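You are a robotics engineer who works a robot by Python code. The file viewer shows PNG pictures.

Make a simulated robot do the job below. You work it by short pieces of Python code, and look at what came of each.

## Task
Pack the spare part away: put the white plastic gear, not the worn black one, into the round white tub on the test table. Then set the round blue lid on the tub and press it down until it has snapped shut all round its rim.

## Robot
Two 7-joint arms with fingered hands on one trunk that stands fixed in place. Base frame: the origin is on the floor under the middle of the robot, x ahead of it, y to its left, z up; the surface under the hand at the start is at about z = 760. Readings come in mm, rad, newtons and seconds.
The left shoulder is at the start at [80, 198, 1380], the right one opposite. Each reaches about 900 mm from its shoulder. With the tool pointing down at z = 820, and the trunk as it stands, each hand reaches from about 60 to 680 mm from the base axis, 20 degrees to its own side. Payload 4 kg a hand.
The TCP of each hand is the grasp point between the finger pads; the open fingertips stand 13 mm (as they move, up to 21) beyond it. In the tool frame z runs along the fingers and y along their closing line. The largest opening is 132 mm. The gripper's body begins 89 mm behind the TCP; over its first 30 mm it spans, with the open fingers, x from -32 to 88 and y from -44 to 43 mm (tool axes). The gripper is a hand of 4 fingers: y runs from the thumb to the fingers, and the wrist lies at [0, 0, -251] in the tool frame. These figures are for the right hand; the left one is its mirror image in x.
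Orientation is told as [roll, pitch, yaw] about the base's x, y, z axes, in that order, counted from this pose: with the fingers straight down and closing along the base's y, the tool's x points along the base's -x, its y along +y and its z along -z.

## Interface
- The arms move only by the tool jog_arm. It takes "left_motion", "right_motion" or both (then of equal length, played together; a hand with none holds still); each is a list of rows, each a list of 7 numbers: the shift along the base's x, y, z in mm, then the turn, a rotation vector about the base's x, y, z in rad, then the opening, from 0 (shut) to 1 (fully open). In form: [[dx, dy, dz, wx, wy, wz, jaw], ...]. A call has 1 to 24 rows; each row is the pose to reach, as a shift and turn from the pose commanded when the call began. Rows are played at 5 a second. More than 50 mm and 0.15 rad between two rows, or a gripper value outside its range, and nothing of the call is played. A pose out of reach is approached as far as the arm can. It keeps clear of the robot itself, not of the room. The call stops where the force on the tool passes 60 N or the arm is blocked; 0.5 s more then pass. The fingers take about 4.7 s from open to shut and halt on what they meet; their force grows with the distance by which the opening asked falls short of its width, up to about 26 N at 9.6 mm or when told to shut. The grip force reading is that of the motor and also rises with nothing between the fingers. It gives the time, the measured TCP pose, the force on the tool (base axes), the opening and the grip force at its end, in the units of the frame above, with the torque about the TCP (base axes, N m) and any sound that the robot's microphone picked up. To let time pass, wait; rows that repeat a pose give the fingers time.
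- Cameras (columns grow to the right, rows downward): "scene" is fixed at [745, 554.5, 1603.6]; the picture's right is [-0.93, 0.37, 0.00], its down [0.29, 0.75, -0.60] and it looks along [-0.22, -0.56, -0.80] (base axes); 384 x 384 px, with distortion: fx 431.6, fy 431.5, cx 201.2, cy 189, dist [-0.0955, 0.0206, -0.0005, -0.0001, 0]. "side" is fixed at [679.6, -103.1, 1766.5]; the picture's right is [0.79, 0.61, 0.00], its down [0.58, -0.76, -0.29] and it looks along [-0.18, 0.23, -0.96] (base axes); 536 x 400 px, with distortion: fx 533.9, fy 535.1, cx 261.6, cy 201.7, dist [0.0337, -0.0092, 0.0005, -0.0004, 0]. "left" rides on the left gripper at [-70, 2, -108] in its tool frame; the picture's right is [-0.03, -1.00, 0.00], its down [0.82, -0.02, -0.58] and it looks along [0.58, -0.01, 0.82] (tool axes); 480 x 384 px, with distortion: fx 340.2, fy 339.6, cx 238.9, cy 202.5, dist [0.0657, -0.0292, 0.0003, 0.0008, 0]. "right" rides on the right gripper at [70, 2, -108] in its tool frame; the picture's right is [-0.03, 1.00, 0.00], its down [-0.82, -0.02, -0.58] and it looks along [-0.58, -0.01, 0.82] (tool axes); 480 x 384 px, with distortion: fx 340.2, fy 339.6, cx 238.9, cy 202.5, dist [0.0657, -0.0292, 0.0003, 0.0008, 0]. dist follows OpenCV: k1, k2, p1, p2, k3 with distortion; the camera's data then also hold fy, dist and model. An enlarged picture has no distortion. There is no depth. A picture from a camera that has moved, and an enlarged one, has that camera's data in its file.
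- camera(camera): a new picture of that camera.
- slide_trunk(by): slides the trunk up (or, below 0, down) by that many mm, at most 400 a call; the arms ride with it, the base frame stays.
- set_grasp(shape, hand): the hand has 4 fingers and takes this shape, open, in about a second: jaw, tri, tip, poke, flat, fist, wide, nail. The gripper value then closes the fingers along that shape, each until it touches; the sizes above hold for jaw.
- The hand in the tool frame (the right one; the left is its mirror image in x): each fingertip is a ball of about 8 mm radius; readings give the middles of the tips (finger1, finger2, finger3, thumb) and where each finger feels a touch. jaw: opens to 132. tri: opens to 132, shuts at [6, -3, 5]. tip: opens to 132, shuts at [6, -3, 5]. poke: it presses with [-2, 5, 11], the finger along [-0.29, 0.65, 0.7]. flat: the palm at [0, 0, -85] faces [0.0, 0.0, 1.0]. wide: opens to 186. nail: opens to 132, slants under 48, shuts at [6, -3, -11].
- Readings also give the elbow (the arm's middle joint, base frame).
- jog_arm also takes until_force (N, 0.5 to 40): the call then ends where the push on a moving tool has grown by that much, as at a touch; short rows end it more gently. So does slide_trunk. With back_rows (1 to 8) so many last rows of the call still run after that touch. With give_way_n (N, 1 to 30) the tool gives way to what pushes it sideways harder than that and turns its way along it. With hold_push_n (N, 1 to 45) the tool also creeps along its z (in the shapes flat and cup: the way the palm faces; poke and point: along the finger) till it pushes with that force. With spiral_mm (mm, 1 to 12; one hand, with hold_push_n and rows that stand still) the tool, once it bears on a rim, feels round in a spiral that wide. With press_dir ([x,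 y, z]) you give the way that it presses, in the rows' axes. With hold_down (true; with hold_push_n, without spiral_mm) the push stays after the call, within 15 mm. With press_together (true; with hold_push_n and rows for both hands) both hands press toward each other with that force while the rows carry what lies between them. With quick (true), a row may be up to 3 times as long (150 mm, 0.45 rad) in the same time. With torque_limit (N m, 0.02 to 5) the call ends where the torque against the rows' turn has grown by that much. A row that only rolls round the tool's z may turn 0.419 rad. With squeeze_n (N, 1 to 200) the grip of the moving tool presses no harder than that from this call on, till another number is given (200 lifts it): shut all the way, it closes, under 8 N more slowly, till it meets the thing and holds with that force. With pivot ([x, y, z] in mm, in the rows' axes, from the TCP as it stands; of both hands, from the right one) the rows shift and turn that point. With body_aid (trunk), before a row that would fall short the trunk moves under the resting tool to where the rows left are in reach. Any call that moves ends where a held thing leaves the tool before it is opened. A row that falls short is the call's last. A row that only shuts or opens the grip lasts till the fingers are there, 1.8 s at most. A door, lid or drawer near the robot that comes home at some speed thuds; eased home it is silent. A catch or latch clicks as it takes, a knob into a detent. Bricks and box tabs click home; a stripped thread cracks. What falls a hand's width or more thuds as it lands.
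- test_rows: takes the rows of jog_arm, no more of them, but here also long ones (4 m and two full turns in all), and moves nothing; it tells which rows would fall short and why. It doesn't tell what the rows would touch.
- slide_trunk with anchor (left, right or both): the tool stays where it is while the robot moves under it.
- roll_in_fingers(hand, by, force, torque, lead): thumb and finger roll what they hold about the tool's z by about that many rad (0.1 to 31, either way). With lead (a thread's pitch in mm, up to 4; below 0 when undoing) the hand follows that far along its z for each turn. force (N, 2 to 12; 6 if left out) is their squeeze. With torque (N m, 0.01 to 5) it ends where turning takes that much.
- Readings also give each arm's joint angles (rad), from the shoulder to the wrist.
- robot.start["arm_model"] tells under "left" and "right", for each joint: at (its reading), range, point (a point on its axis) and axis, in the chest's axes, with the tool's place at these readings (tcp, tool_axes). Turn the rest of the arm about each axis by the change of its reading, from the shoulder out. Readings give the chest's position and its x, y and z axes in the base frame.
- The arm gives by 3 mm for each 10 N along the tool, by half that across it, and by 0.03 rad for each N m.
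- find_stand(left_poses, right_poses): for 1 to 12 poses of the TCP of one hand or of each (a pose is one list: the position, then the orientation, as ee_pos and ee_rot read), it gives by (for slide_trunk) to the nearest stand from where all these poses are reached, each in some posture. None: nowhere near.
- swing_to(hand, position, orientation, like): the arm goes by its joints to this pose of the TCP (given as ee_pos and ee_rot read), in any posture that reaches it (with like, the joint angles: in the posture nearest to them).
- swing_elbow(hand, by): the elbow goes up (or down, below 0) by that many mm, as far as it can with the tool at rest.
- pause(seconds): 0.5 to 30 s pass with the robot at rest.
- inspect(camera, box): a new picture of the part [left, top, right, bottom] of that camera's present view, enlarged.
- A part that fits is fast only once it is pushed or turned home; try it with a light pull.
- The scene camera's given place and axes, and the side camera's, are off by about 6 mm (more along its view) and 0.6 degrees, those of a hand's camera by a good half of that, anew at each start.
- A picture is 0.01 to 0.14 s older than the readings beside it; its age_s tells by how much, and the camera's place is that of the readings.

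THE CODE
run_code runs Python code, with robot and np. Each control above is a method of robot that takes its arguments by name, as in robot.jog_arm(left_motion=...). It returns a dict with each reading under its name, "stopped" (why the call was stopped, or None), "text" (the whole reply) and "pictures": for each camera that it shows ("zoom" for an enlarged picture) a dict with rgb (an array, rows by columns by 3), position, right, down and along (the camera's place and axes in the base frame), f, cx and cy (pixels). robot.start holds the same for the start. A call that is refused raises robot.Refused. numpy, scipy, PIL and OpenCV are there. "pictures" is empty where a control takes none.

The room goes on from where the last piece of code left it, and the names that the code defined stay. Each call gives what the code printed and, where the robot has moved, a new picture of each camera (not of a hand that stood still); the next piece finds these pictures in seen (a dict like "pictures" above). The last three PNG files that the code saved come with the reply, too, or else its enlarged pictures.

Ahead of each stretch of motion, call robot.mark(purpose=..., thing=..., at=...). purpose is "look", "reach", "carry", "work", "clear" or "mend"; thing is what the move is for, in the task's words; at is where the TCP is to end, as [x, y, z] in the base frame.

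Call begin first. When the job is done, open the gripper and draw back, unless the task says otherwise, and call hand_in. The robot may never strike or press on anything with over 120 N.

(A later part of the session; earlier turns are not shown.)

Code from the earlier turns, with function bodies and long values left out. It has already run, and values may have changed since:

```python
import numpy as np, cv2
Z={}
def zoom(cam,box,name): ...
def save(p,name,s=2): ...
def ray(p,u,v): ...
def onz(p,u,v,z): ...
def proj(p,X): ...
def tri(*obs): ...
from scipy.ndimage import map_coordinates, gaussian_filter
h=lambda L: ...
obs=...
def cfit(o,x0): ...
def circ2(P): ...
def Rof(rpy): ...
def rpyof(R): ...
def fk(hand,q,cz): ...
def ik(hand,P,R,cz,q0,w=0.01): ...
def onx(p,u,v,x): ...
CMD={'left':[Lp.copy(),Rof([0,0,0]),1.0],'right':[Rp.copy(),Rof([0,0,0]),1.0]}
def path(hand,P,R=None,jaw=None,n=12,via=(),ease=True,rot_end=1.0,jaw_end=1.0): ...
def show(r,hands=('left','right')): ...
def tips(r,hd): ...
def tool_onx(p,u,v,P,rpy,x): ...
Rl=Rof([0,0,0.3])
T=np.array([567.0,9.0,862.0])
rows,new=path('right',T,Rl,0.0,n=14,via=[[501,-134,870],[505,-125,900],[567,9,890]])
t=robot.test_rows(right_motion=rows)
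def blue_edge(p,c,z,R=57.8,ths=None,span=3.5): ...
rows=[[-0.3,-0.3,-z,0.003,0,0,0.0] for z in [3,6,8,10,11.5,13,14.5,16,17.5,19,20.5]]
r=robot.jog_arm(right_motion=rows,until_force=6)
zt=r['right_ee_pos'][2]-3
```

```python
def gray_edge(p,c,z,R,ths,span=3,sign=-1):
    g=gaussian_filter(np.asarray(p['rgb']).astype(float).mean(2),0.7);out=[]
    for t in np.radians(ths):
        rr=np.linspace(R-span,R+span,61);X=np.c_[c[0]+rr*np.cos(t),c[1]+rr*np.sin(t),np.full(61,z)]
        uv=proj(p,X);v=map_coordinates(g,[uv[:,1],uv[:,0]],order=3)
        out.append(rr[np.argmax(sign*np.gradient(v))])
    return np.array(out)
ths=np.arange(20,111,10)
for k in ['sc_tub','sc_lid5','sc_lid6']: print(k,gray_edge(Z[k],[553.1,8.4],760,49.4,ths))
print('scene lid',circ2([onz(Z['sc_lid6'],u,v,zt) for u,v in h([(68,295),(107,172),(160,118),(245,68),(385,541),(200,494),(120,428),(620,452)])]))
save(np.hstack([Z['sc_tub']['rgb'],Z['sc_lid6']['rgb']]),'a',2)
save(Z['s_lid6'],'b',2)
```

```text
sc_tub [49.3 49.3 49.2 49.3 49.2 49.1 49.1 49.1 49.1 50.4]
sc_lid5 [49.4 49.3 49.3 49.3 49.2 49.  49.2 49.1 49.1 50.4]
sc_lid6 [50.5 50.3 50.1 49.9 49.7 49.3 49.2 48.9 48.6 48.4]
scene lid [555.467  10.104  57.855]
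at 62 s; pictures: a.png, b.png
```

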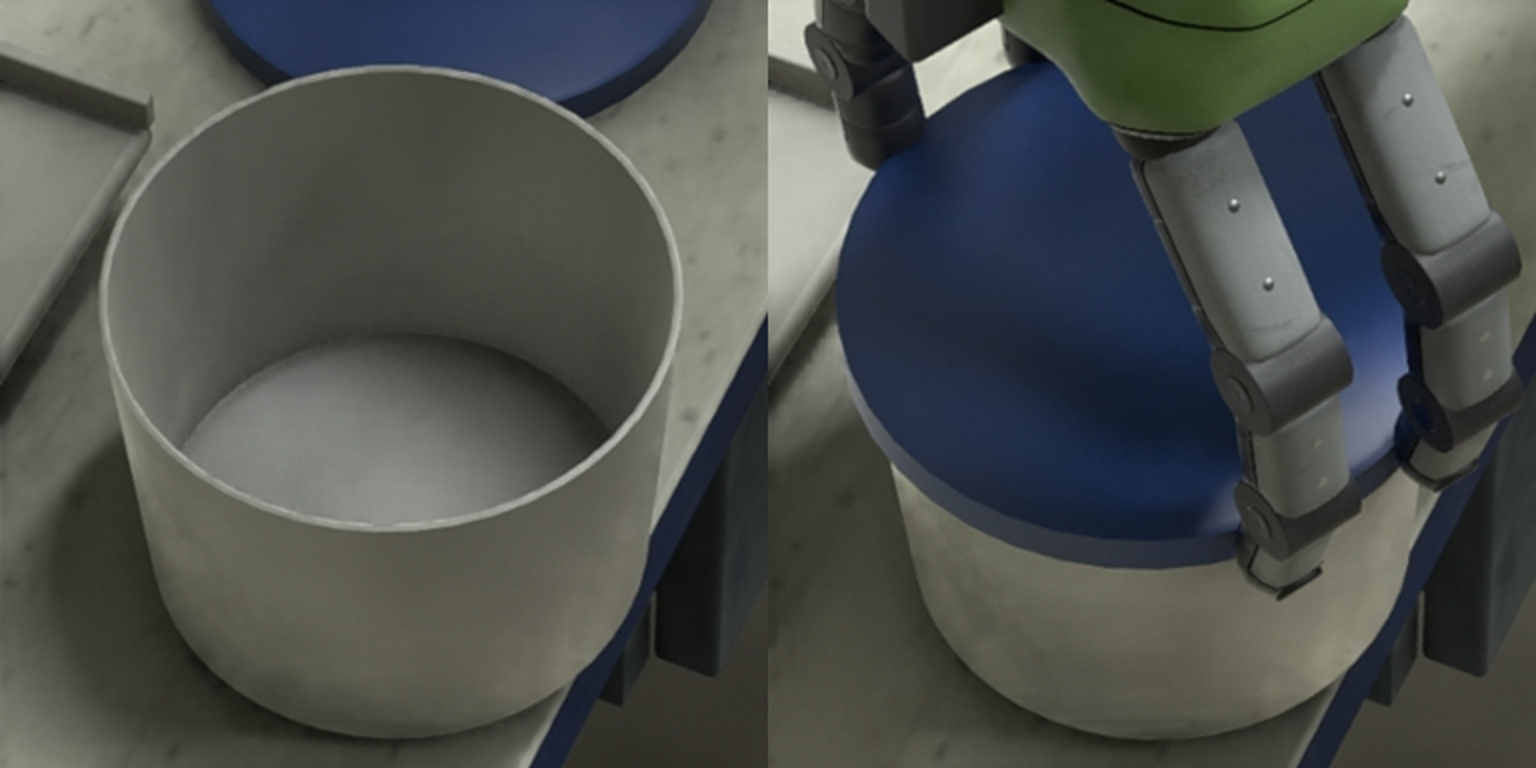

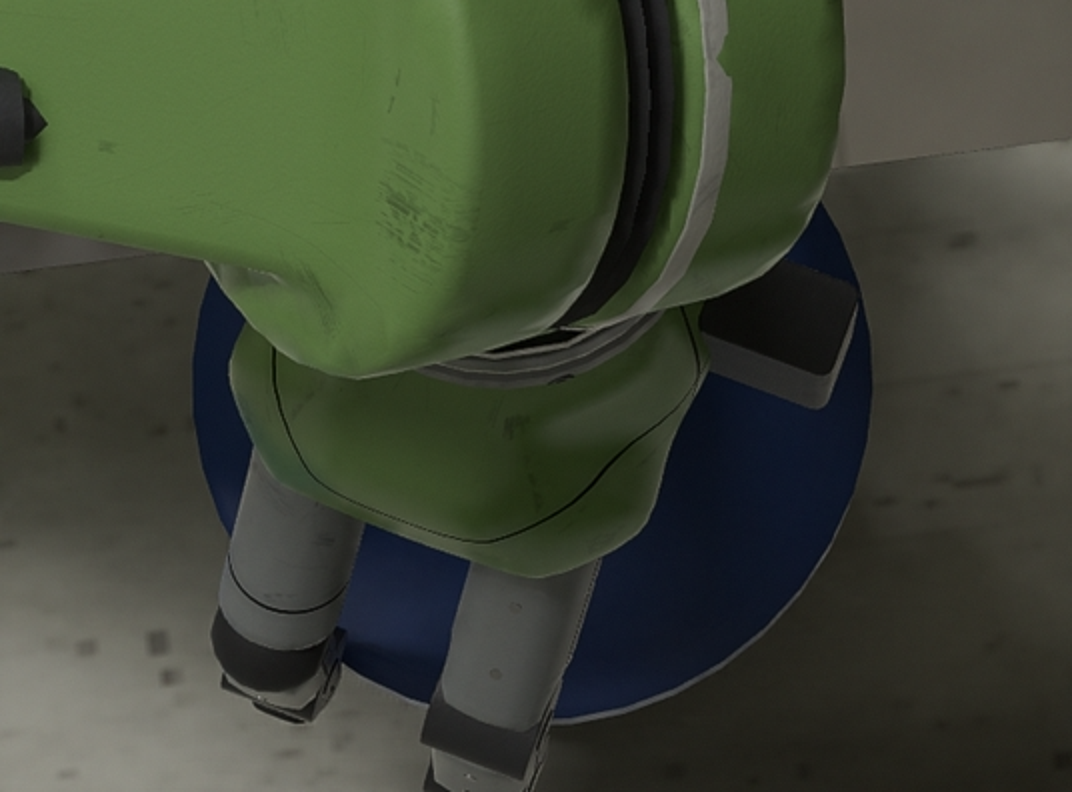

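```python
robot.mark(purpose='reach',thing='round blue lid',at=[567.4,8.5,859.0])
rows=[[0,0,0,0,0,0,0.89],[0.1,-0.2,8,0,0,0,0.89],[0.2,-0.4,16,0,0.002,0,0.87],[0.3,-0.6,19,0,0.002,0,0.82],[0.3,-0.6,19,0,0.002,0,0.55],[0.3,-0.6,15,0,0.002,0,0.55],[0.3,-0.6,12,0,0.002,0,0.55]]
r=robot.jog_arm(right_motion=rows,squeeze_n=200);show(r,('right',));last=r
zoom('side',[205,235,295,313],'s_lid7');zoom('scene',[159,163,223,227],'sc_lid7');zoom('right',[0,0,480,384],'r_lid7')
c=blue_edge(Z['s_lid7'],[569.9,5.6],zt);print('side lid',c)
if not r['stopped'] and np.hypot(c[0][0]-569.9,c[0][1]-5.6)<2:
    robot.mark(purpose='work',thing='round blue lid',at=[567.4,8.5,853.0])
    r=robot.jog_arm(right_motion=[[0,0,0,0,0,0,0.55]]*12,hold_push_n=38);show(r,('right',));last=r
zoom('side',[205,235,295,313],'s_lid8');zoom('scene',[159,163,223,227],'sc_lid8');zoom('right',[0,0,480,384],'r_lid8')
save(np.hstack([Z['sc_lid7']['rgb'],Z['sc_lid8']['rgb']]),'a',2)
save(np.hstack([Z['r_lid7']['rgb'],Z['r_lid8']['rgb']]),'b',1.6)
```

```text
t 65.9 stopped: None chest [2.9, 0.8, 1162.8]
   right_ee_pos: [566.4, 8.1, 859.3]
   right_ee_rot: [0.003, -0.006, 0.299]
   right_force: [0.1, 0.8, 1.1]
   right_torque: [-0.03, -0.02, 0.01]
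   right_gripper_width: 72.1
   right_grip_force: 0.0
   right_shape: jaw
   right_fingertips: [[18.2, 43.5, 4.3], [-18.3, 44.0, 5.1], [-17.8, -43.8, 4.5], [19.5, -44.5, 5.4]]
   right_touch: [-, -, [-15.7, -46.2, 13.8], -]
   right_joint angles: [-0.4, 0.351, 1.159, 0.438, 2.14, 2.524, 0.67]
   right_elbow: [287.8, -108.0, 1030.9]
   right joints allow a turn about the tool's z of: [2.618, -3.84]
side lid (array([569.708,   5.693,  57.823]), 52, np.float64(0.09))
t 68.8 stopped: None chest [-1.7, -0.4, 1166.2]
   right_ee_pos: [566.8, 9.5, 858.0]
   right_ee_rot: [0.008, -0.02, 0.298]
   right_force: [-2.8, -2.9, 36.9]
   right_mean force: [-4.0, -2.61, 31.86]
   right_torque: [0.1, 0.3, 0.01]
   right_gripper_width: 72.0
   right_grip_force: 0.2
   right_shape: jaw
   right_fingertips: [[18.2, 43.5, 4.3], [-18.3, 44.0, 5.1], [-18.8, -45.2, 4.9], [18.0, -43.6, 5.7]]
   right_touch: [[21.5, 46.4, 14.4], -, [-16.0, -46.2, 14.2], -]
   right_joint angles: [-0.396, 0.36, 1.122, 0.466, 2.162, 2.501, 0.686]
   right_elbow: [290.2, -110.1, 1029.3]
   right joints allow a turn about the tool's z of: [2.618, -3.84]
   heard: snap
at 69 s; pictures: scene, right, left, side, a.png, b.png
```

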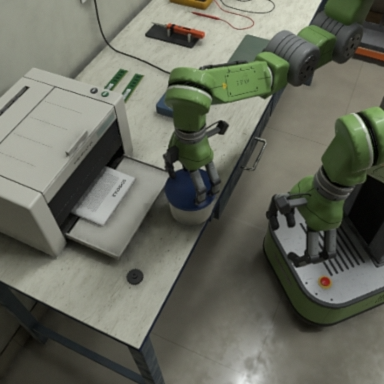

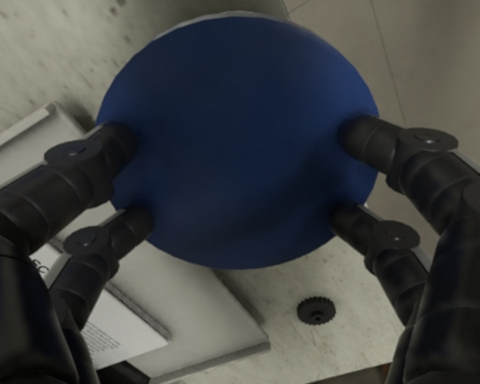

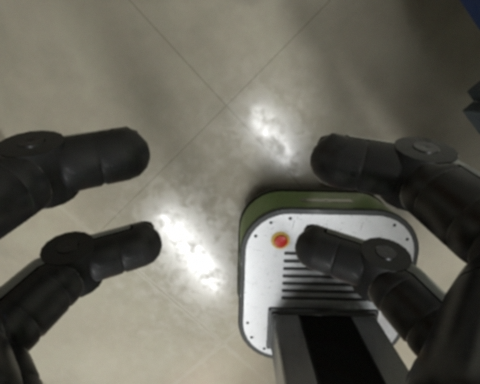

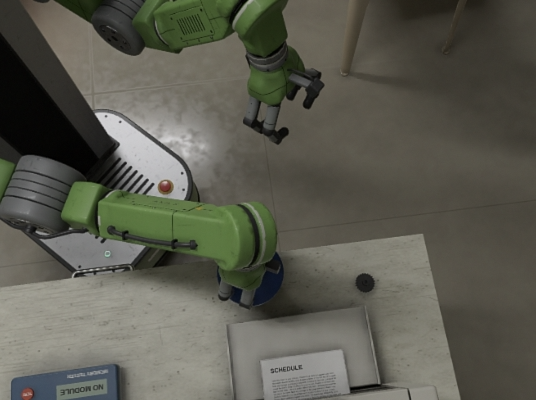

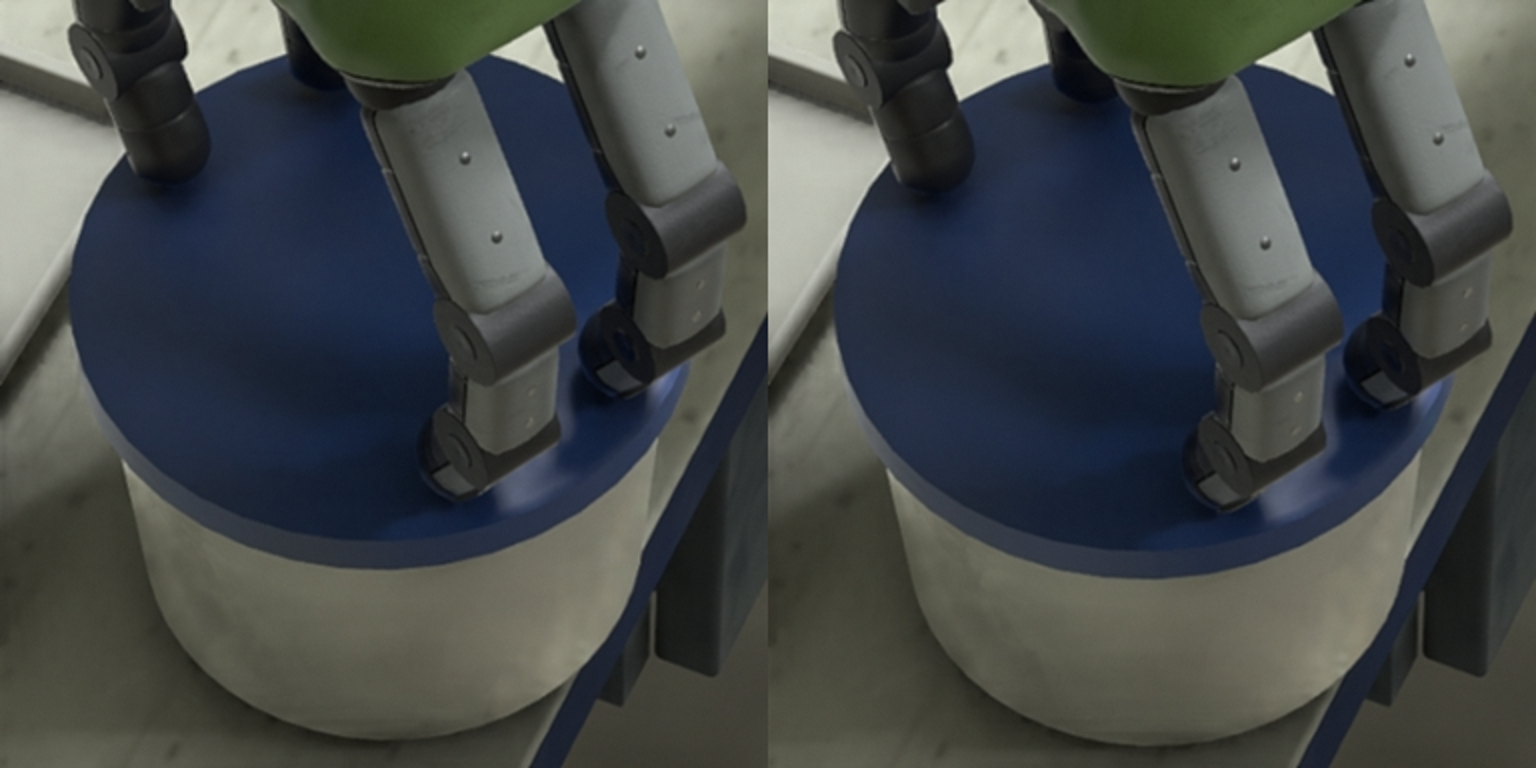

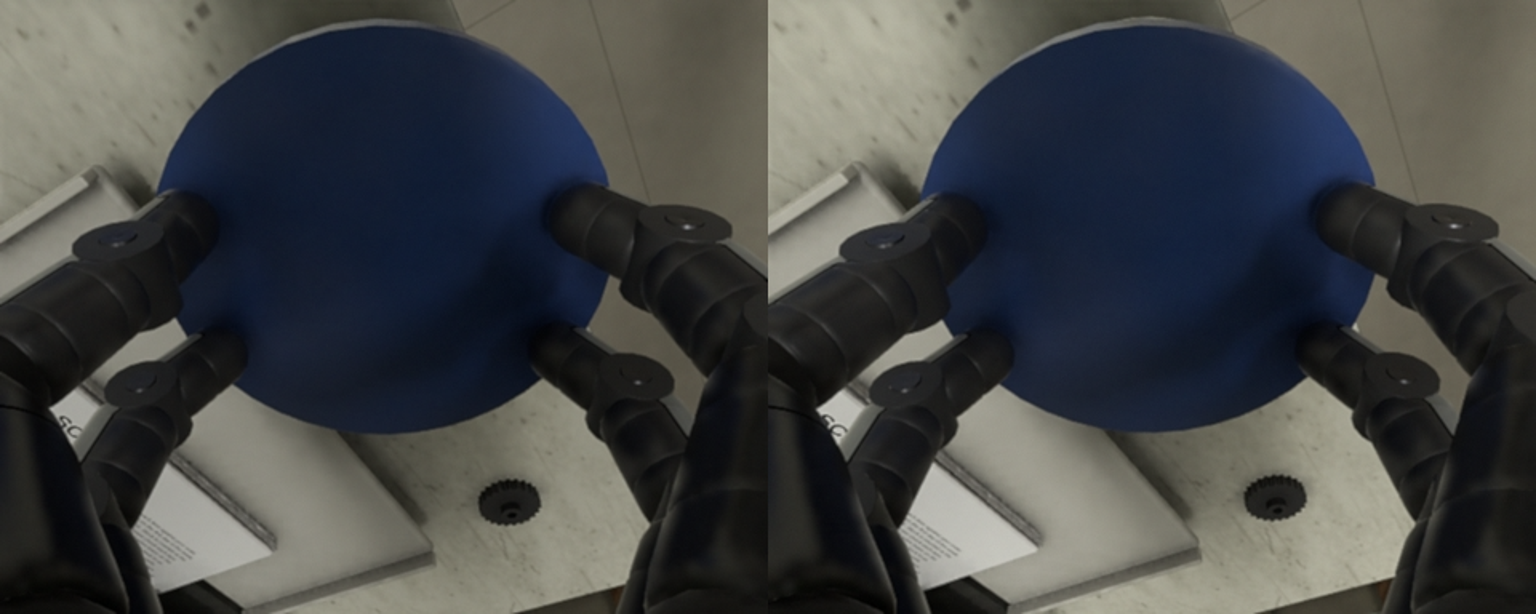

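```python
print(last['text'][-400:])
def edge_pts(p,c,z,R,ths,span=2.0,mode='blue'):
    im=np.asarray(p['rgb']).astype(float)
    ch=[gaussian_filter(im[...,i],0.6) for i in range(3)];out=[]
    for t in np.radians(ths):
        rr=np.linspace(R-span,R+span,81);X=np.c_[c[0]+rr*np.cos(t),c[1]+rr*np.sin(t),np.full(81,z)]
        uv=proj(p,X);v=np.array([map_coordinates(a,[uv[:,1],uv[:,0]],order=3) for a in ch])
        g=np.linalg.norm(np.gradient(v,axis=1),axis=0);i=np.argmax(g)
        out.append([*uv[i],rr[i]])
    return np.array(out)
np.set_printoptions(precision=2,suppress=True,linewidth=200)
tb=np.arange(10,106,5)
for k in ['sc_tub','sc_lid6','sc_lid7','sc_lid8']:
    e=edge_pts(Z[k],[554,8.8],760,49.2,tb,2.2)[:,2]-49.2
    A=np.c_[np.cos(np.radians(tb)),np.sin(np.radians(tb))];print('base',k,np.linalg.lstsq(A,e,rcond=None)[0],e)
tl=np.arange(-5,135,10)
print(tl)
for k in ['sc_lid6','sc_lid7','sc_lid8']: print('lower edge',k,edge_pts(Z[k],[555.5,10.8],834.6,57.8,tl,2.2)[:,2]-57.8)
tt=np.array([216,220,224,228,274,278,282,308,315,322,329,336])
print(tt)
for k in ['sc_lid7','sc_lid8']: print('top edge',k,edge_pts(Z[k],[555.5,10.8],843.6,57.8,tt,2.5)[:,2]-57.8)
for k in ['s_lid7','s_lid8']: print(k,blue_edge(Z[k],[569.9,5.6],zt))
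save(zoom('scene',[163,185,220,227],'x2'),'a',3)
```

```text
[[21.5, 46.4, 14.4], -, [-16.0, -46.2, 14.2], -]
right_joint angles: [-0.396, 0.36, 1.122, 0.466, 2.162, 2.501, 0.686]
right_elbow: [290.2, -110.1, 1029.3]
right joints allow a turn about the tool's z of: [2.618, -3.84]
trunk travel left (down, up): [-574.0, 266.0]
chest position: [-1.7, -0.4, 1166.2]
chest axes: [[1.0, 0.0001, 0.0024], [-0.0001, 1.0, -0.0002], [-0.0024, 0.0002, 1.0]]
heard: snap
base sc_tub [-0.71 -0.52] [-0.83 -0.83 -0.83 -0.88 -0.88 -0.83 -0.94 -0.83 -0.83 -0.88 -0.72 -0.77 -0.83 -0.61 -0.72 -0.66 -0.49 -0.44 -0.38 -0.27]
base sc_lid6 [ 0.54 -0.66] [ 0.38  0.27  0.33  0.22  0.11  0.16 -0.05 -0.05 -0.11 -0.27 -0.27 -0.33 -0.49 -0.49 -0.55 -0.66 -0.72 -0.66 -0.72 -0.77]
base sc_lid7 [ 0.53 -0.65] [ 0.38  0.33  0.33  0.22  0.11  0.11 -0.05 -0.11 -0.11 -0.27 -0.33 -0.27 -0.49 -0.49 -0.55 -0.66 -0.66 -0.66 -0.72 -0.77]
base sc_lid8 [1.76 0.28] [ 1.71  1.82  1.76  1.65  1.71  1.65  1.48  1.48  1.38  1.32  1.1   1.05  0.72  0.72  0.66  0.38  0.22  0.16 -0.05 -0.16]
[ -5   5  15  25  35  45  55  65  75  85  95 105 115 125]
lower edge sc_lid6 [-0.94  0.49  0.99  0.16 -0.05 -0.22 -0.44 -0.66 -0.77  1.87  1.82  0.88 -0.72 -0.49]
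lower edge sc_lid7 [-1.21 -2.2   0.94  0.11 -0.05 -0.27 -0.38 -0.44 -0.61 -0.72 -0.72 -0.66 -0.61 -0.44]
lower edge sc_lid8 [ 0.11 -0.83  2.2   1.76  1.93  1.82  1.71  1.54  1.32  1.16  0.94  0.72  0.44  0.05]
[216 220 224 228 274 278 282 308 315 322 329 336]
top edge sc_lid7 [0.62 0.56 0.69 0.56 0.56 0.81 0.56 0.44 0.5  0.56 0.44 0.44]
top edge sc_lid8 [-1.62 -1.75 -1.56 -1.75 -1.06 -0.88 -0.81  0.06  0.25  0.31  0.56  0.88]
s_lid7 (array([569.71,   5.69,  57.82]), 52, np.float64(0.09))
s_lid8 (array([570.83,   6.19,  57.73]), 51, np.float64(0.09))
at 69 s; pictures: a.png
```

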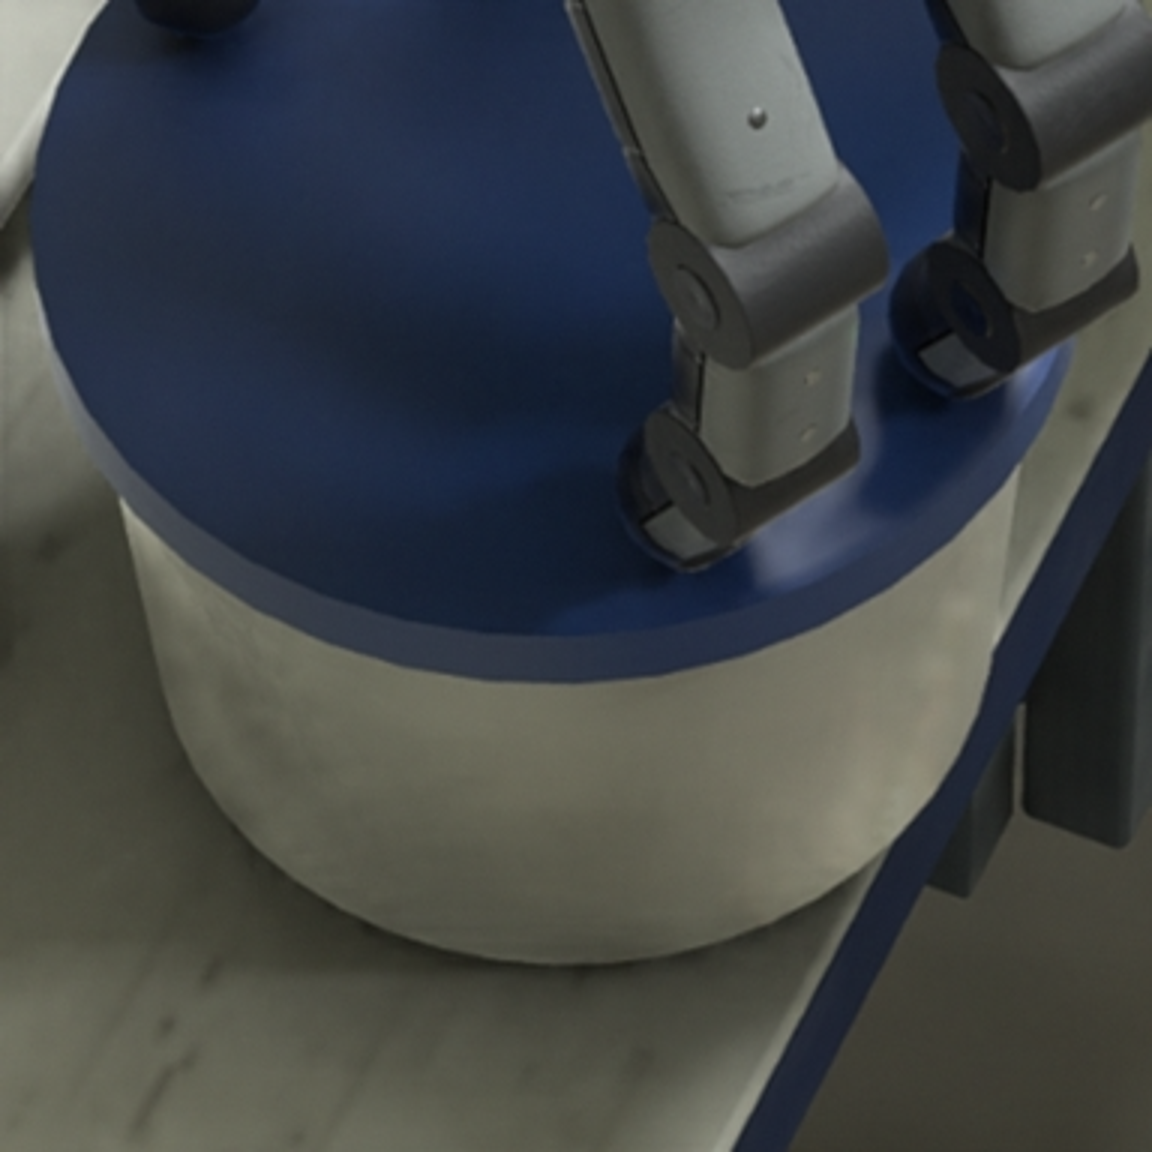

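```python
robot.mark(purpose='reach',thing='round blue lid',at=[568.3,9.2,863.0])
rows=[[0,0,8,0,0,0,0.55],[0,0,15,0,0,0,0.55],[0.2,0.1,20,0,0,0.05,0.55]]
for a,z in [(0.25,22),(0.55,22),(0.9,22),(1.22,21),(1.46,20),(1.571,19)]: rows.append([1.2*a/1.571,0.7*a/1.571,z,0,0,a,0.55])
t=robot.test_rows(right_motion=rows);print(t['text'])
r=robot.jog_arm(right_motion=rows);show(r,('right',));last=r
zoom('side',[205,235,295,313],'s_lid9');zoom('scene',[159,163,223,227],'sc_lid9');zoom('right',[0,0,480,384],'r_lid9')
def report(k):
    e=edge_pts(Z['sc_lid'+k],[555,8.8],760,49.2,tb,2.6)[:,2]-49.2
    print(k,'base',np.linalg.lstsq(A,e,rcond=None)[0]+[555,8.8])
    print('  lower edge',edge_pts(Z['sc_lid'+k],[556.5,11.5],834.6,57.8,np.arange(25,130,10),2.4)[:,2]-57.8)
    try: print('  side',blue_edge(Z['s_lid'+k],[570.5,6],zt))
    except Exception as ex: print(ex)
for k in '789': report(k)
save(np.hstack([Z['sc_lid8']['rgb'],Z['sc_lid9']['rgb']]),'a',2)
```

```text
every row is in reach
right fingertips at the last pose, as now bent (base frame): [[531.0, -21.0, 850.0], [521.0, 13.0, 850.0], [606.0, 39.0, 850.0], [615.0, 5.0, 850.0]]
Traceback (most recent call last):
  File "code36", line 5, in <module>
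    r=robot.jog_arm(right_motion=rows);show(r,('right',));last=r
Refused: row 4 steps farther than a row can; nothing moved
at 69 s; pictures: scene, side
```

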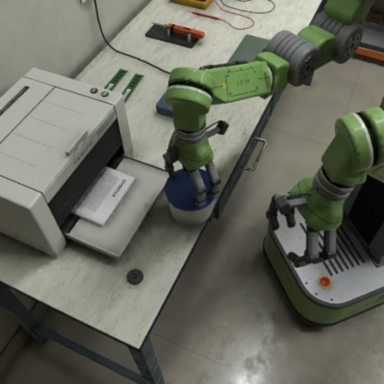

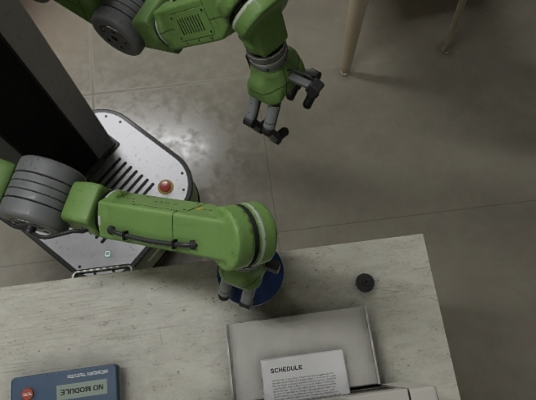

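```python
rows=[[0,0,8,0,0,0,0.55],[0,0,17,0,0,0,0.55],[0,0,25,0,0,0,0.55],[0,0,29,0,0,0.04,0.55]]
for a in np.linspace(0.04,1.571,12)[1:].tolist(): rows.append([0.3*a/1.571,0.2*a/1.571,29+3*np.sin(2*a)-1*a/1.571,0,0,a,0.55])
rows=[[float(x) for x in q] for q in rows]
t=robot.test_rows(right_motion=rows);print(t['text'])
r=robot.jog_arm(right_motion=rows);show(r,('right',));last=r
zoom('side',[205,235,295,313],'s_lid9');zoom('scene',[159,163,223,227],'sc_lid9');zoom('right',[0,0,480,384],'r_lid9')
def report(k):
    e=edge_pts(Z['sc_lid'+k],[555,8.8],760,49.2,tb,2.6)[:,2]-49.2
    print(k,'base',np.linalg.lstsq(A,e,rcond=None)[0]+[555,8.8])
    print('  lower edge',edge_pts(Z['sc_lid'+k],[556.5,11.5],834.6,57.8,np.arange(25,130,10),2.4)[:,2]-57.8)
    try: print('  side',blue_edge(Z['s_lid'+k],[570.5,6],zt))
    except Exception as ex: print(ex)
for k in '789': report(k)
save(np.hstack([Z['sc_lid8']['rgb'],Z['sc_lid9']['rgb']]),'a',2)
```

```text
every row is in reach
right fingertips at the last pose, as now bent (base frame): [[530.0, -22.0, 859.0], [520.0, 12.0, 859.0], [605.0, 39.0, 859.0], [615.0, 4.0, 859.0]]
t 72.3 stopped: None chest [2.2, 0.8, 1161.5]
   right_ee_pos: [567.4, 7.5, 865.1]
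   right_ee_rot: [0.007, -0.002, 1.871]
   right_force: [-0.2, 0.5, -0.4]
   right_torque: [0.0, 0.03, 0.0]
   right_gripper_width: 73.2
   right_grip_force: 0.0
   right_shape: jaw
   right_fingertips: [[18.2, 43.5, 4.3], [-18.3, 44.0, 5.1], [-17.8, -44.2, 5.3], [17.6, -44.1, 6.0]]
   right_joint angles: [-0.4, 0.382, 1.267, 0.241, 2.208, 2.433, -0.834]
   right_elbow: [287.1, -109.0, 1054.5]
   right joints allow a turn about the tool's z of: [4.189, -2.269]
7 base [554.51   8.17]
  lower edge [-1.14 -1.26 -1.44 -1.56 -1.5  -1.56 -1.44 -1.38 -1.14 -0.84 -0.54]
  side (array([569.71,   5.68,  57.8 ]), 48, np.float64(0.09))
8 base [555.73   9.12]
  lower edge [0.6  0.72 0.6  0.54 0.42 0.48 0.42 0.3  0.3  0.3  0.12]
  side (array([570.83,   6.2 ,  57.72]), 49, np.float64(0.08))
9 base [555.77   8.97]
  lower edge [ 0.6   0.6   0.42  0.36  0.24  0.12  0.   -0.06 -0.12 -0.12 -0.12]
  side (array([570.96,   6.07,  57.69]), 41, np.float64(0.09))
at 72 s; pictures: scene, right, left, side, a.png
```

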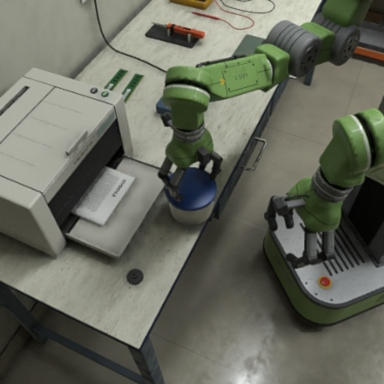

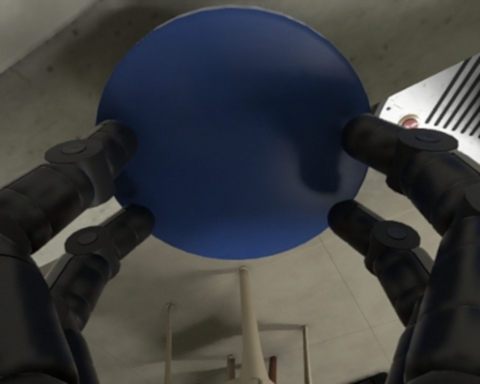

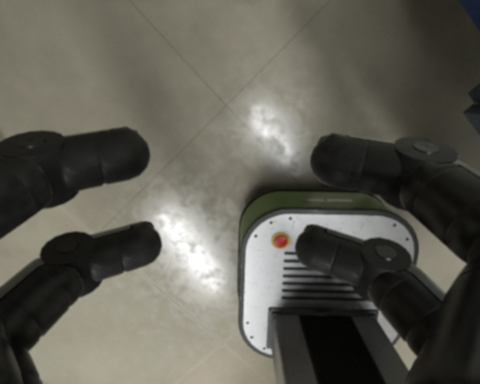

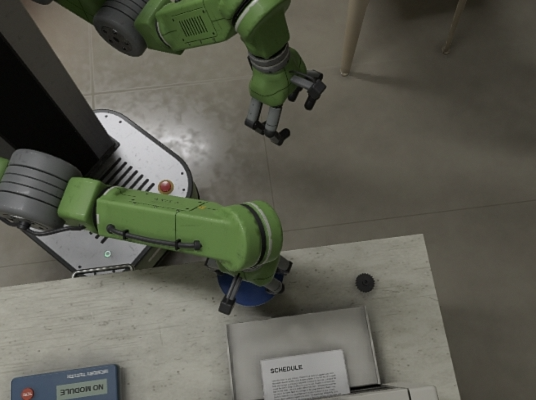

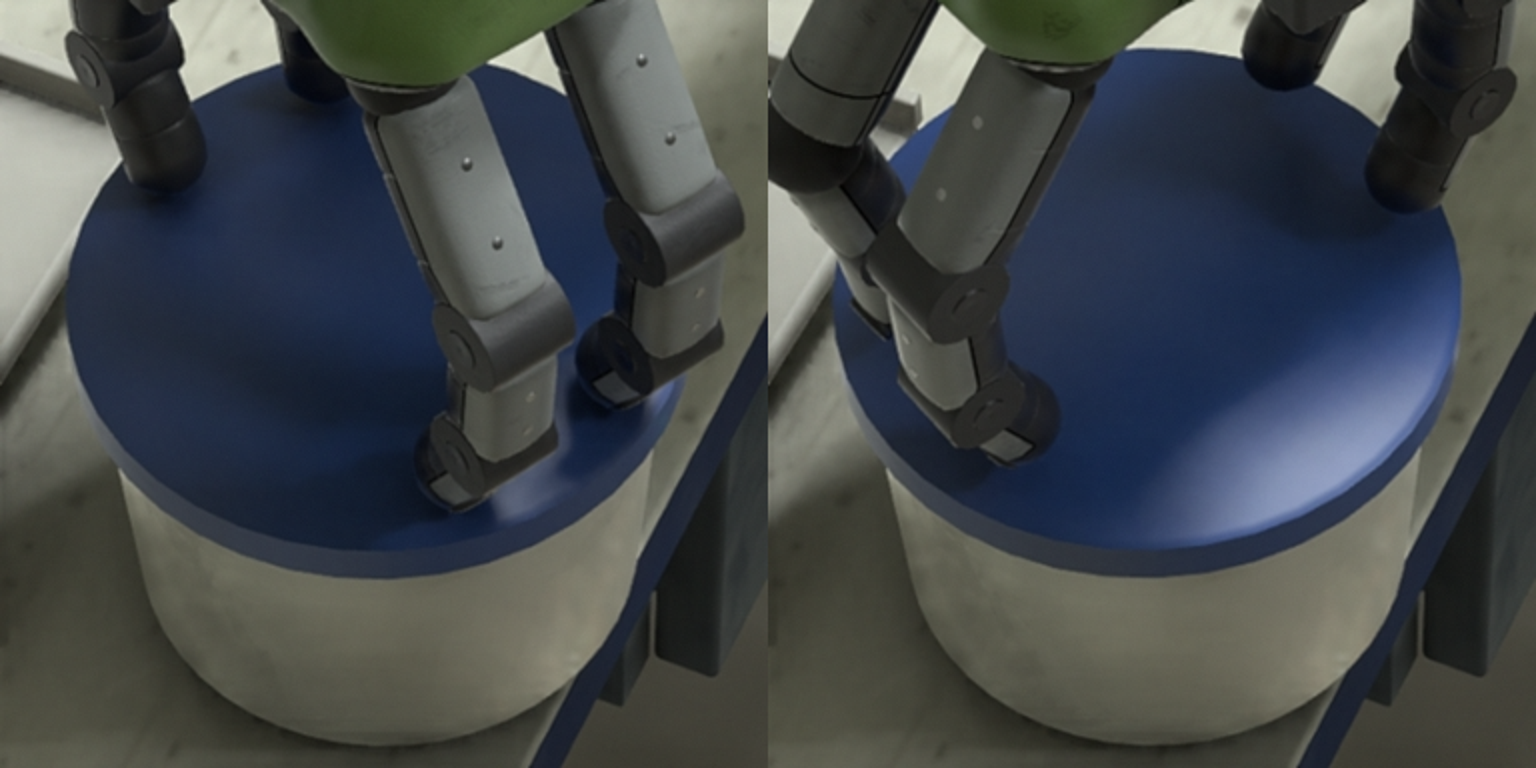

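```python
robot.mark(purpose='work',thing='round blue lid',at=[568.5,9.0,857.5])
rows=[[0.6,0.7,-3,-0.005,0.003,0,0.55],[1.0,1.2,-6,-0.008,0.006,0,0.55]]+[[1.0,1.2,-6,-0.008,0.008,0,0.55]]*12
r=robot.jog_arm(right_motion=rows,hold_push_n=42);show(r,('right',));last=r
zoom('side',[205,235,295,313],'s_lidA');zoom('scene',[159,163,223,227],'sc_lidA');zoom('right',[0,0,480,384],'r_lidA')
for k in '9A': report(k)
print([np.array(r['right_ee_pos'])+Rof(r['right_ee_rot'])@np.array(x) for x in r['right_touch'] if isinstance(x,(list,np.ndarray))] if not isinstance(r['right_touch'],str) else r['right_touch'])
save(np.hstack([Z['sc_lid9']['rgb'],Z['sc_lidA']['rgb']]),'a',2)
```

```text
t 75.2 stopped: None chest [-3.2, -0.5, 1161.3]
   right_ee_pos: [568.9, 10.5, 857.5]
   right_ee_rot: [0.001, -0.003, 1.869]
   right_force: [-4.6, -3.5, 40.7]
   right_mean force: [-2.66, -3.49, 41.07]
   right_torque: [-0.02, 0.37, 0.01]
   right_gripper_width: 72.6
   right_grip_force: 0.2
   right_shape: jaw
   right_fingertips: [[18.2, 43.5, 4.3], [-18.3, 44.0, 5.1], [-17.8, -44.2, 5.3], [17.6, -43.9, 5.5]]
   right_touch: [[19.9, 45.9, 14.3], [-17.3, 45.2, 13.6], [-16.4, -46.7, 14.2], -]
   right_joint angles: [-0.398, 0.401, 1.208, 0.267, 2.236, 2.402, -0.81]
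   right_elbow: [295.7, -110.0, 1048.0]
   right joints allow a turn about the tool's z of: [4.189, -2.269]
9 base [555.77   8.97]
  lower edge [ 0.6   0.6   0.42  0.36  0.24  0.12  0.   -0.06 -0.12 -0.12 -0.12]
  side (array([570.96,   6.07,  57.69]), 41, np.float64(0.09))
A base [556.35   9.87]
  lower edge [1.5  1.62 1.62 1.5  1.32 1.32 1.26 1.02 0.9  0.66 0.3 ]
  side (array([571.48,   6.91,  57.71]), 40, np.float64(0.08))
[array([530.85, -21.97, 843.19]), array([520.59,  13.79, 844.  ]), array([608.69,  39.93, 843.3 ])]
at 75 s; pictures: scene, right, left, side, a.png
```

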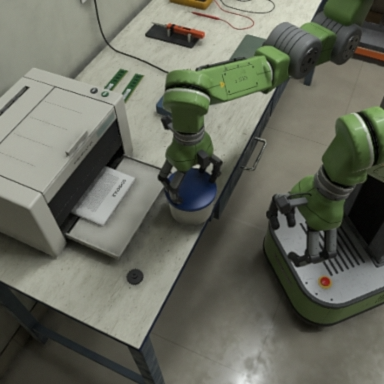

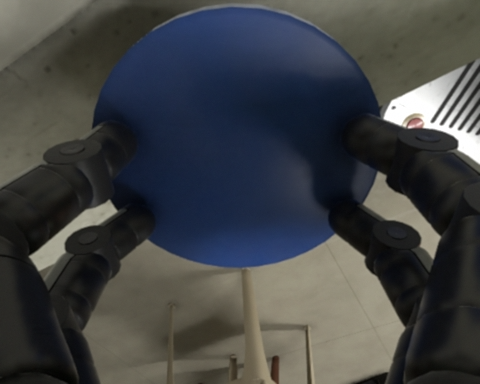

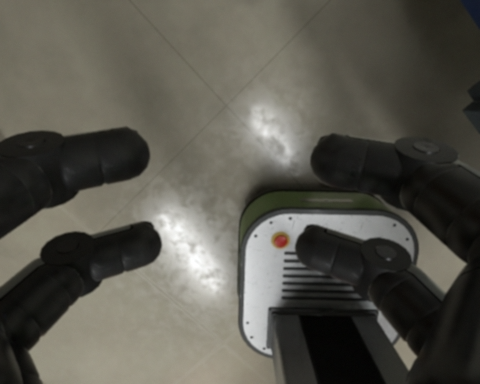

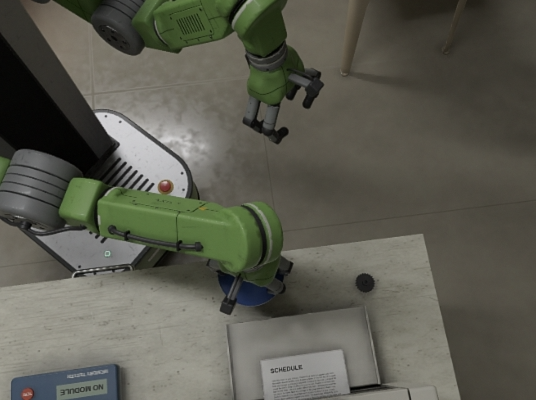

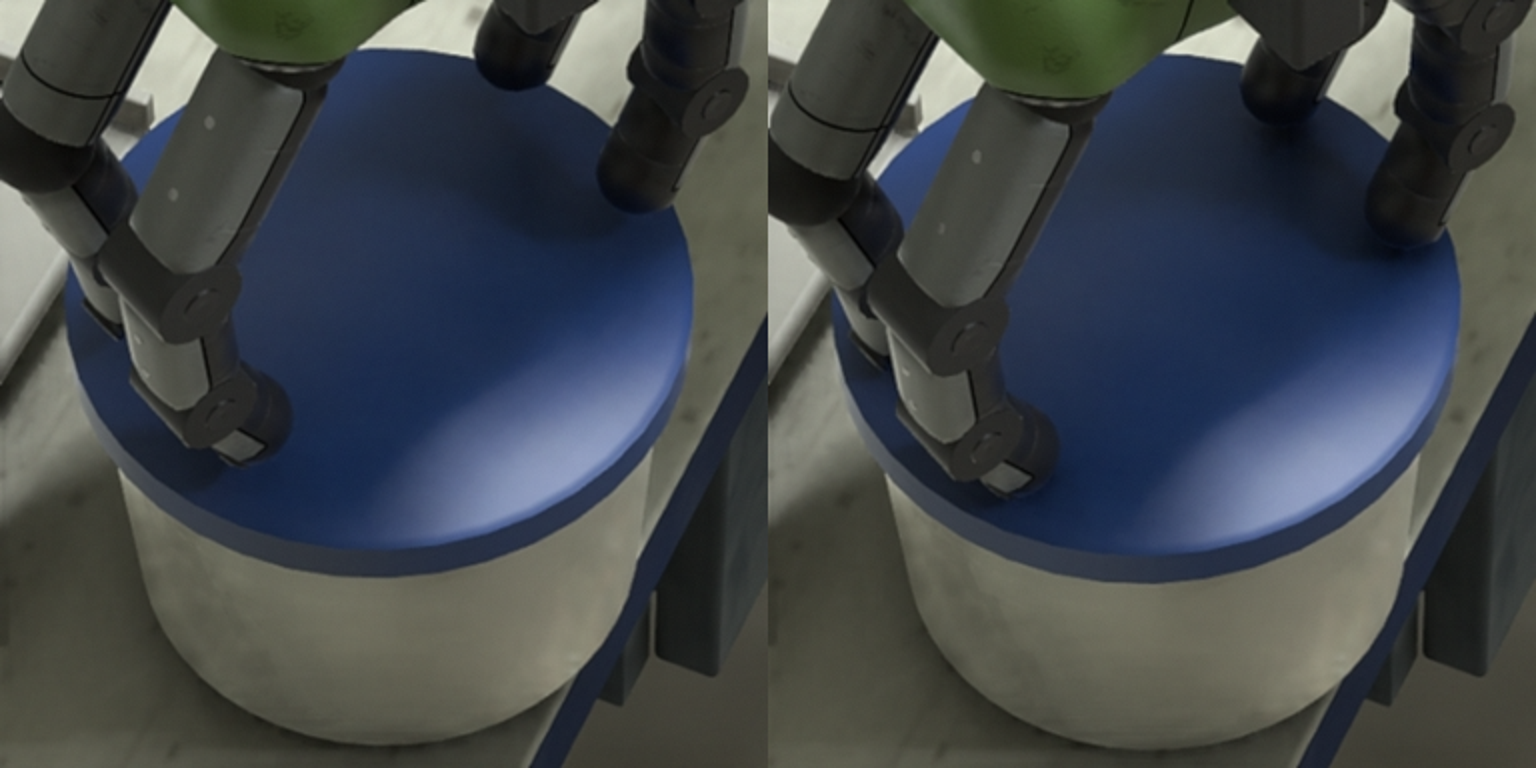

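```python
import re,json
t=robot.test_rows(right_motion=[[0,0,10,0,0,0,0.55]]);print(t['text'])
tp=np.array(json.loads(re.search(r'\[\[.*\]\]',t['text']).group(0)));c0=tp.mean(0)+[0,0,5-10];print(c0)
up=863-c0[2];dx,dy=569.2-c0[0],9.9-c0[1];print(up,dx,dy)
robot.mark(purpose='reach',thing='round blue lid',at=[569.2,9.9,846.0])
rows=[[0,0,up*0.3,0,0,0,0.55],[0,0,up*0.65,0,0,0,0.55],[dx/2,dy/2,up,0,-0.003,0,0.55],[dx,dy,up,0,-0.005,0,0.58],[dx,dy,up,0,-0.005,0,0.95],[dx,dy,up-6,0,-0.005,0,0.95],[dx,dy,up-13,0,-0.005,0,0.95],[dx,dy,up-17.5,0,-0.005,0,0.95]]
r=robot.jog_arm(right_motion=[[float(x) for x in q] for q in rows]);show(r,('right',));last=r
zoom('side',[205,235,295,313],'s_lidB');zoom('scene',[159,163,223,227],'sc_lidB');zoom('right',[0,0,480,384],'r_lidB')
report('B');save(Z['r_lidB'],'a',2);save(Z['sc_lidB'],'b',2)
```

```text
every row is in reach
right fingertips at the last pose, as now bent (base frame): [[531.0, -21.0, 839.0], [521.0, 14.0, 839.0], [605.0, 39.0, 838.0], [616.0, 5.0, 838.0]]
[568.25   9.25 833.5 ]
29.5 0.9500000000000455 0.6500000000000004
t 78.0 stopped: None chest [2.8, 1.5, 1160.9]
   right_ee_pos: [569.6, 10.8, 845.2]
   right_ee_rot: [0.012, 0.005, 1.87]
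   right_force: [-0.2, 0.0, -0.6]
   right_torque: [-0.03, 0.0, 0.03]
   right_gripper_width: 126.8
   right_grip_force: 0.1
   right_shape: jaw
   right_fingertips: [[18.5, 70.5, 6.5], [-18.0, 70.4, 6.4], [-18.0, -71.1, 6.0], [17.5, -71.1, 5.4]]
   right_joint angles: [-0.405, 0.374, 1.21, 0.284, 2.231, 2.395, -0.801]
   right_elbow: [291.3, -108.4, 1041.4]
   right joints allow a turn about the tool's z of: [4.189, -2.269]
B base [556.96  10.04]
  lower edge [ 1.68  2.16  2.04  1.86  1.68  1.5   1.32  1.02  0.78  0.36 -0.06]
  side (array([572.1 ,   7.23,  57.72]), 45, np.float64(0.09))
at 78 s; pictures: scene, right, left, side, a.png, b.png
```

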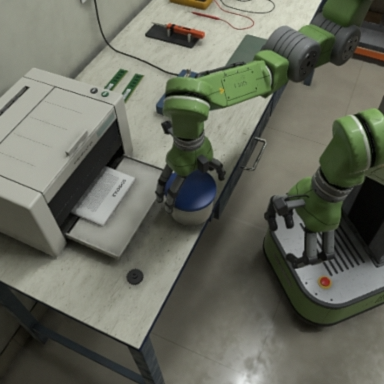

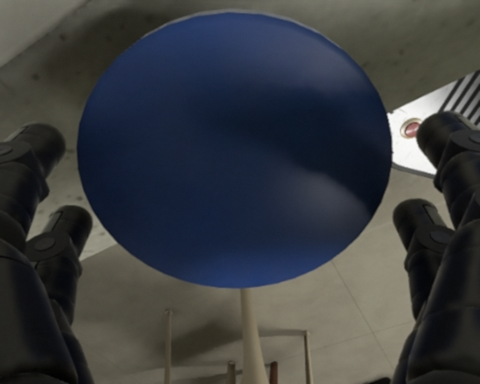

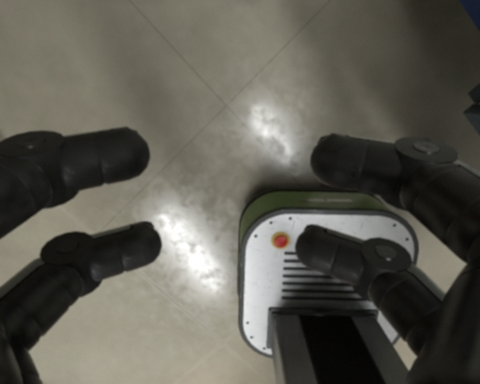

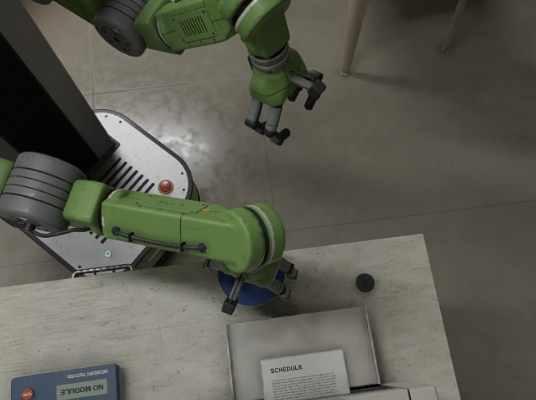

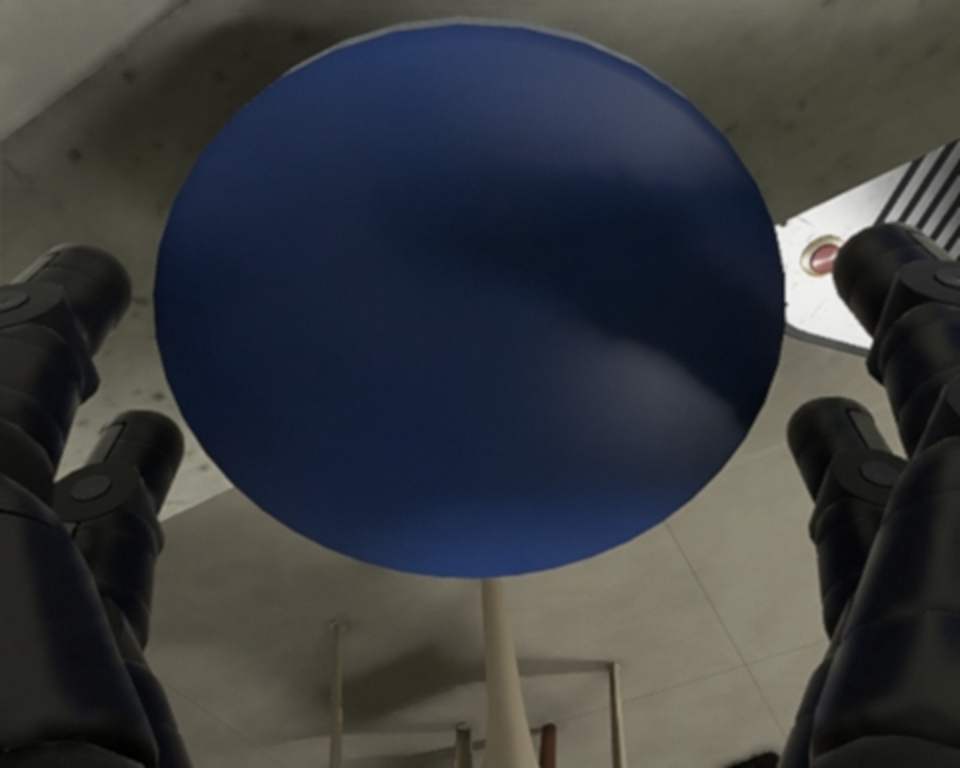

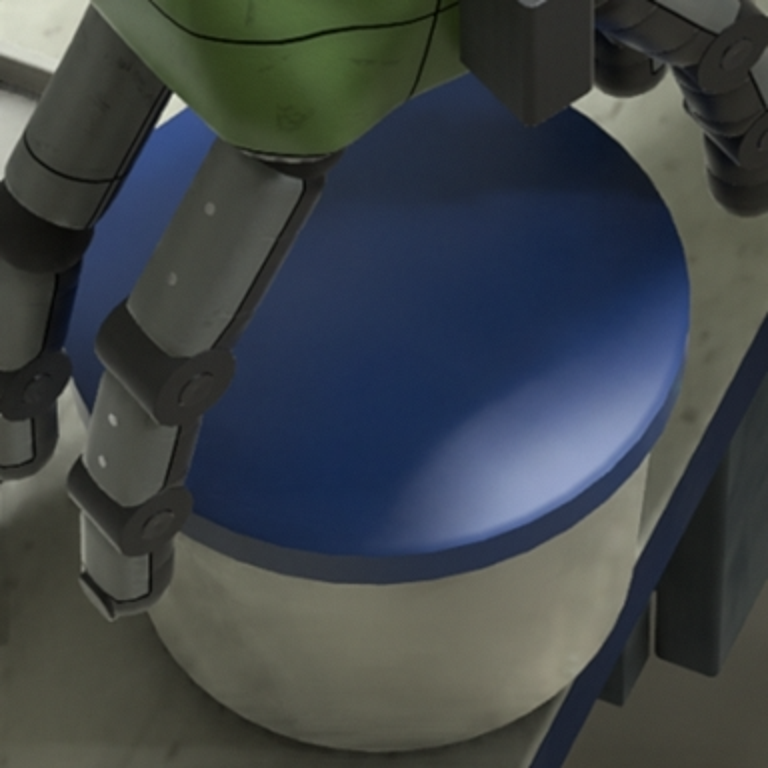

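```python
robot.mark(purpose='work',thing='round blue lid',at=[570.8,10.2,852.0])
r=robot.jog_arm(right_motion=[[1.2,-0.6,0.7,-0.008,-0.003,0,0.92],[1.2,-0.6,0.7,-0.008,-0.003,0,0.0],[1.2,-0.6,0.7,-0.008,-0.003,0,0.0]],squeeze_n=9);show(r,('right',))
zoom('scene',[159,163,223,227],'sc_lidC');zoom('side',[205,235,295,313],'s_lidC')
r=robot.jog_arm(right_motion=[[0,0,z,0,0,0,0.0] for z in [2,4,6]],until_force=5);show(r,('right',));last=r
zoom('scene',[159,163,223,227],'sc_lidD');zoom('side',[205,235,295,313],'s_lidD')
save(np.hstack([Z['sc_lidC']['rgb'],Z['sc_lidD']['rgb']]),'a',2)
```

```text
t 79.9 stopped: None chest [2.7, 1.6, 1160.9]
   right_ee_pos: [569.4, 9.7, 845.6]
   right_ee_rot: [0.004, 0.011, 1.868]
   right_force: [-0.1, 0.4, 0.7]
   right_mean force: [0.26, 0.21, 0.25]
   right_torque: [0.0, 0.0, 0.0]
   right_gripper_width: 105.9
   right_grip_force: 9.8
   right_shape: jaw
   right_fingertips: [[17.4, 59.1, 6.3], [-17.1, 59.9, 6.1], [-17.5, -62.0, 4.6], [18.0, -62.5, 5.9]]
   right_touch: [[17.4, 54.3, 5.8], [-18.0, 53.6, 6.0], [-16.9, -55.4, 4.9], [17.8, -56.4, 4.6]]
   right_joint angles: [-0.407, 0.374, 1.21, 0.288, 2.227, 2.389, -0.799]
   right_elbow: [291.3, -108.4, 1041.4]
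   right joints allow a turn about the tool's z of: [4.189, -2.269]
t 80.9 stopped: None chest [2.8, 1.6, 1160.9]
   right_ee_pos: [571.2, 10.4, 852.1]
   right_ee_rot: [0.004, 0.009, 1.868]
   right_force: [-0.4, 0.6, 0.0]
   right_torque: [0.0, 0.02, -0.05]
   right_gripper_width: 106.3
   right_grip_force: 9.0
   right_shape: jaw
   right_fingertips: [[17.4, 59.1, 6.3], [-17.1, 59.9, 6.1], [-17.5, -62.0, 4.6], [18.0, -62.5, 5.9]]
   right_touch: [[16.7, 55.3, 6.6], [-18.5, 54.2, 5.5], [-17.1, -56.6, 5.7], [16.7, -56.3, 5.5]]
   right_joint angles: [-0.405, 0.384, 1.216, 0.278, 2.218, 2.402, -0.808]
   right_elbow: [289.9, -107.6, 1044.3]
   right joints allow a turn about the tool's z of: [4.189, -2.269]
at 81 s; pictures: scene, right, side, a.png
```

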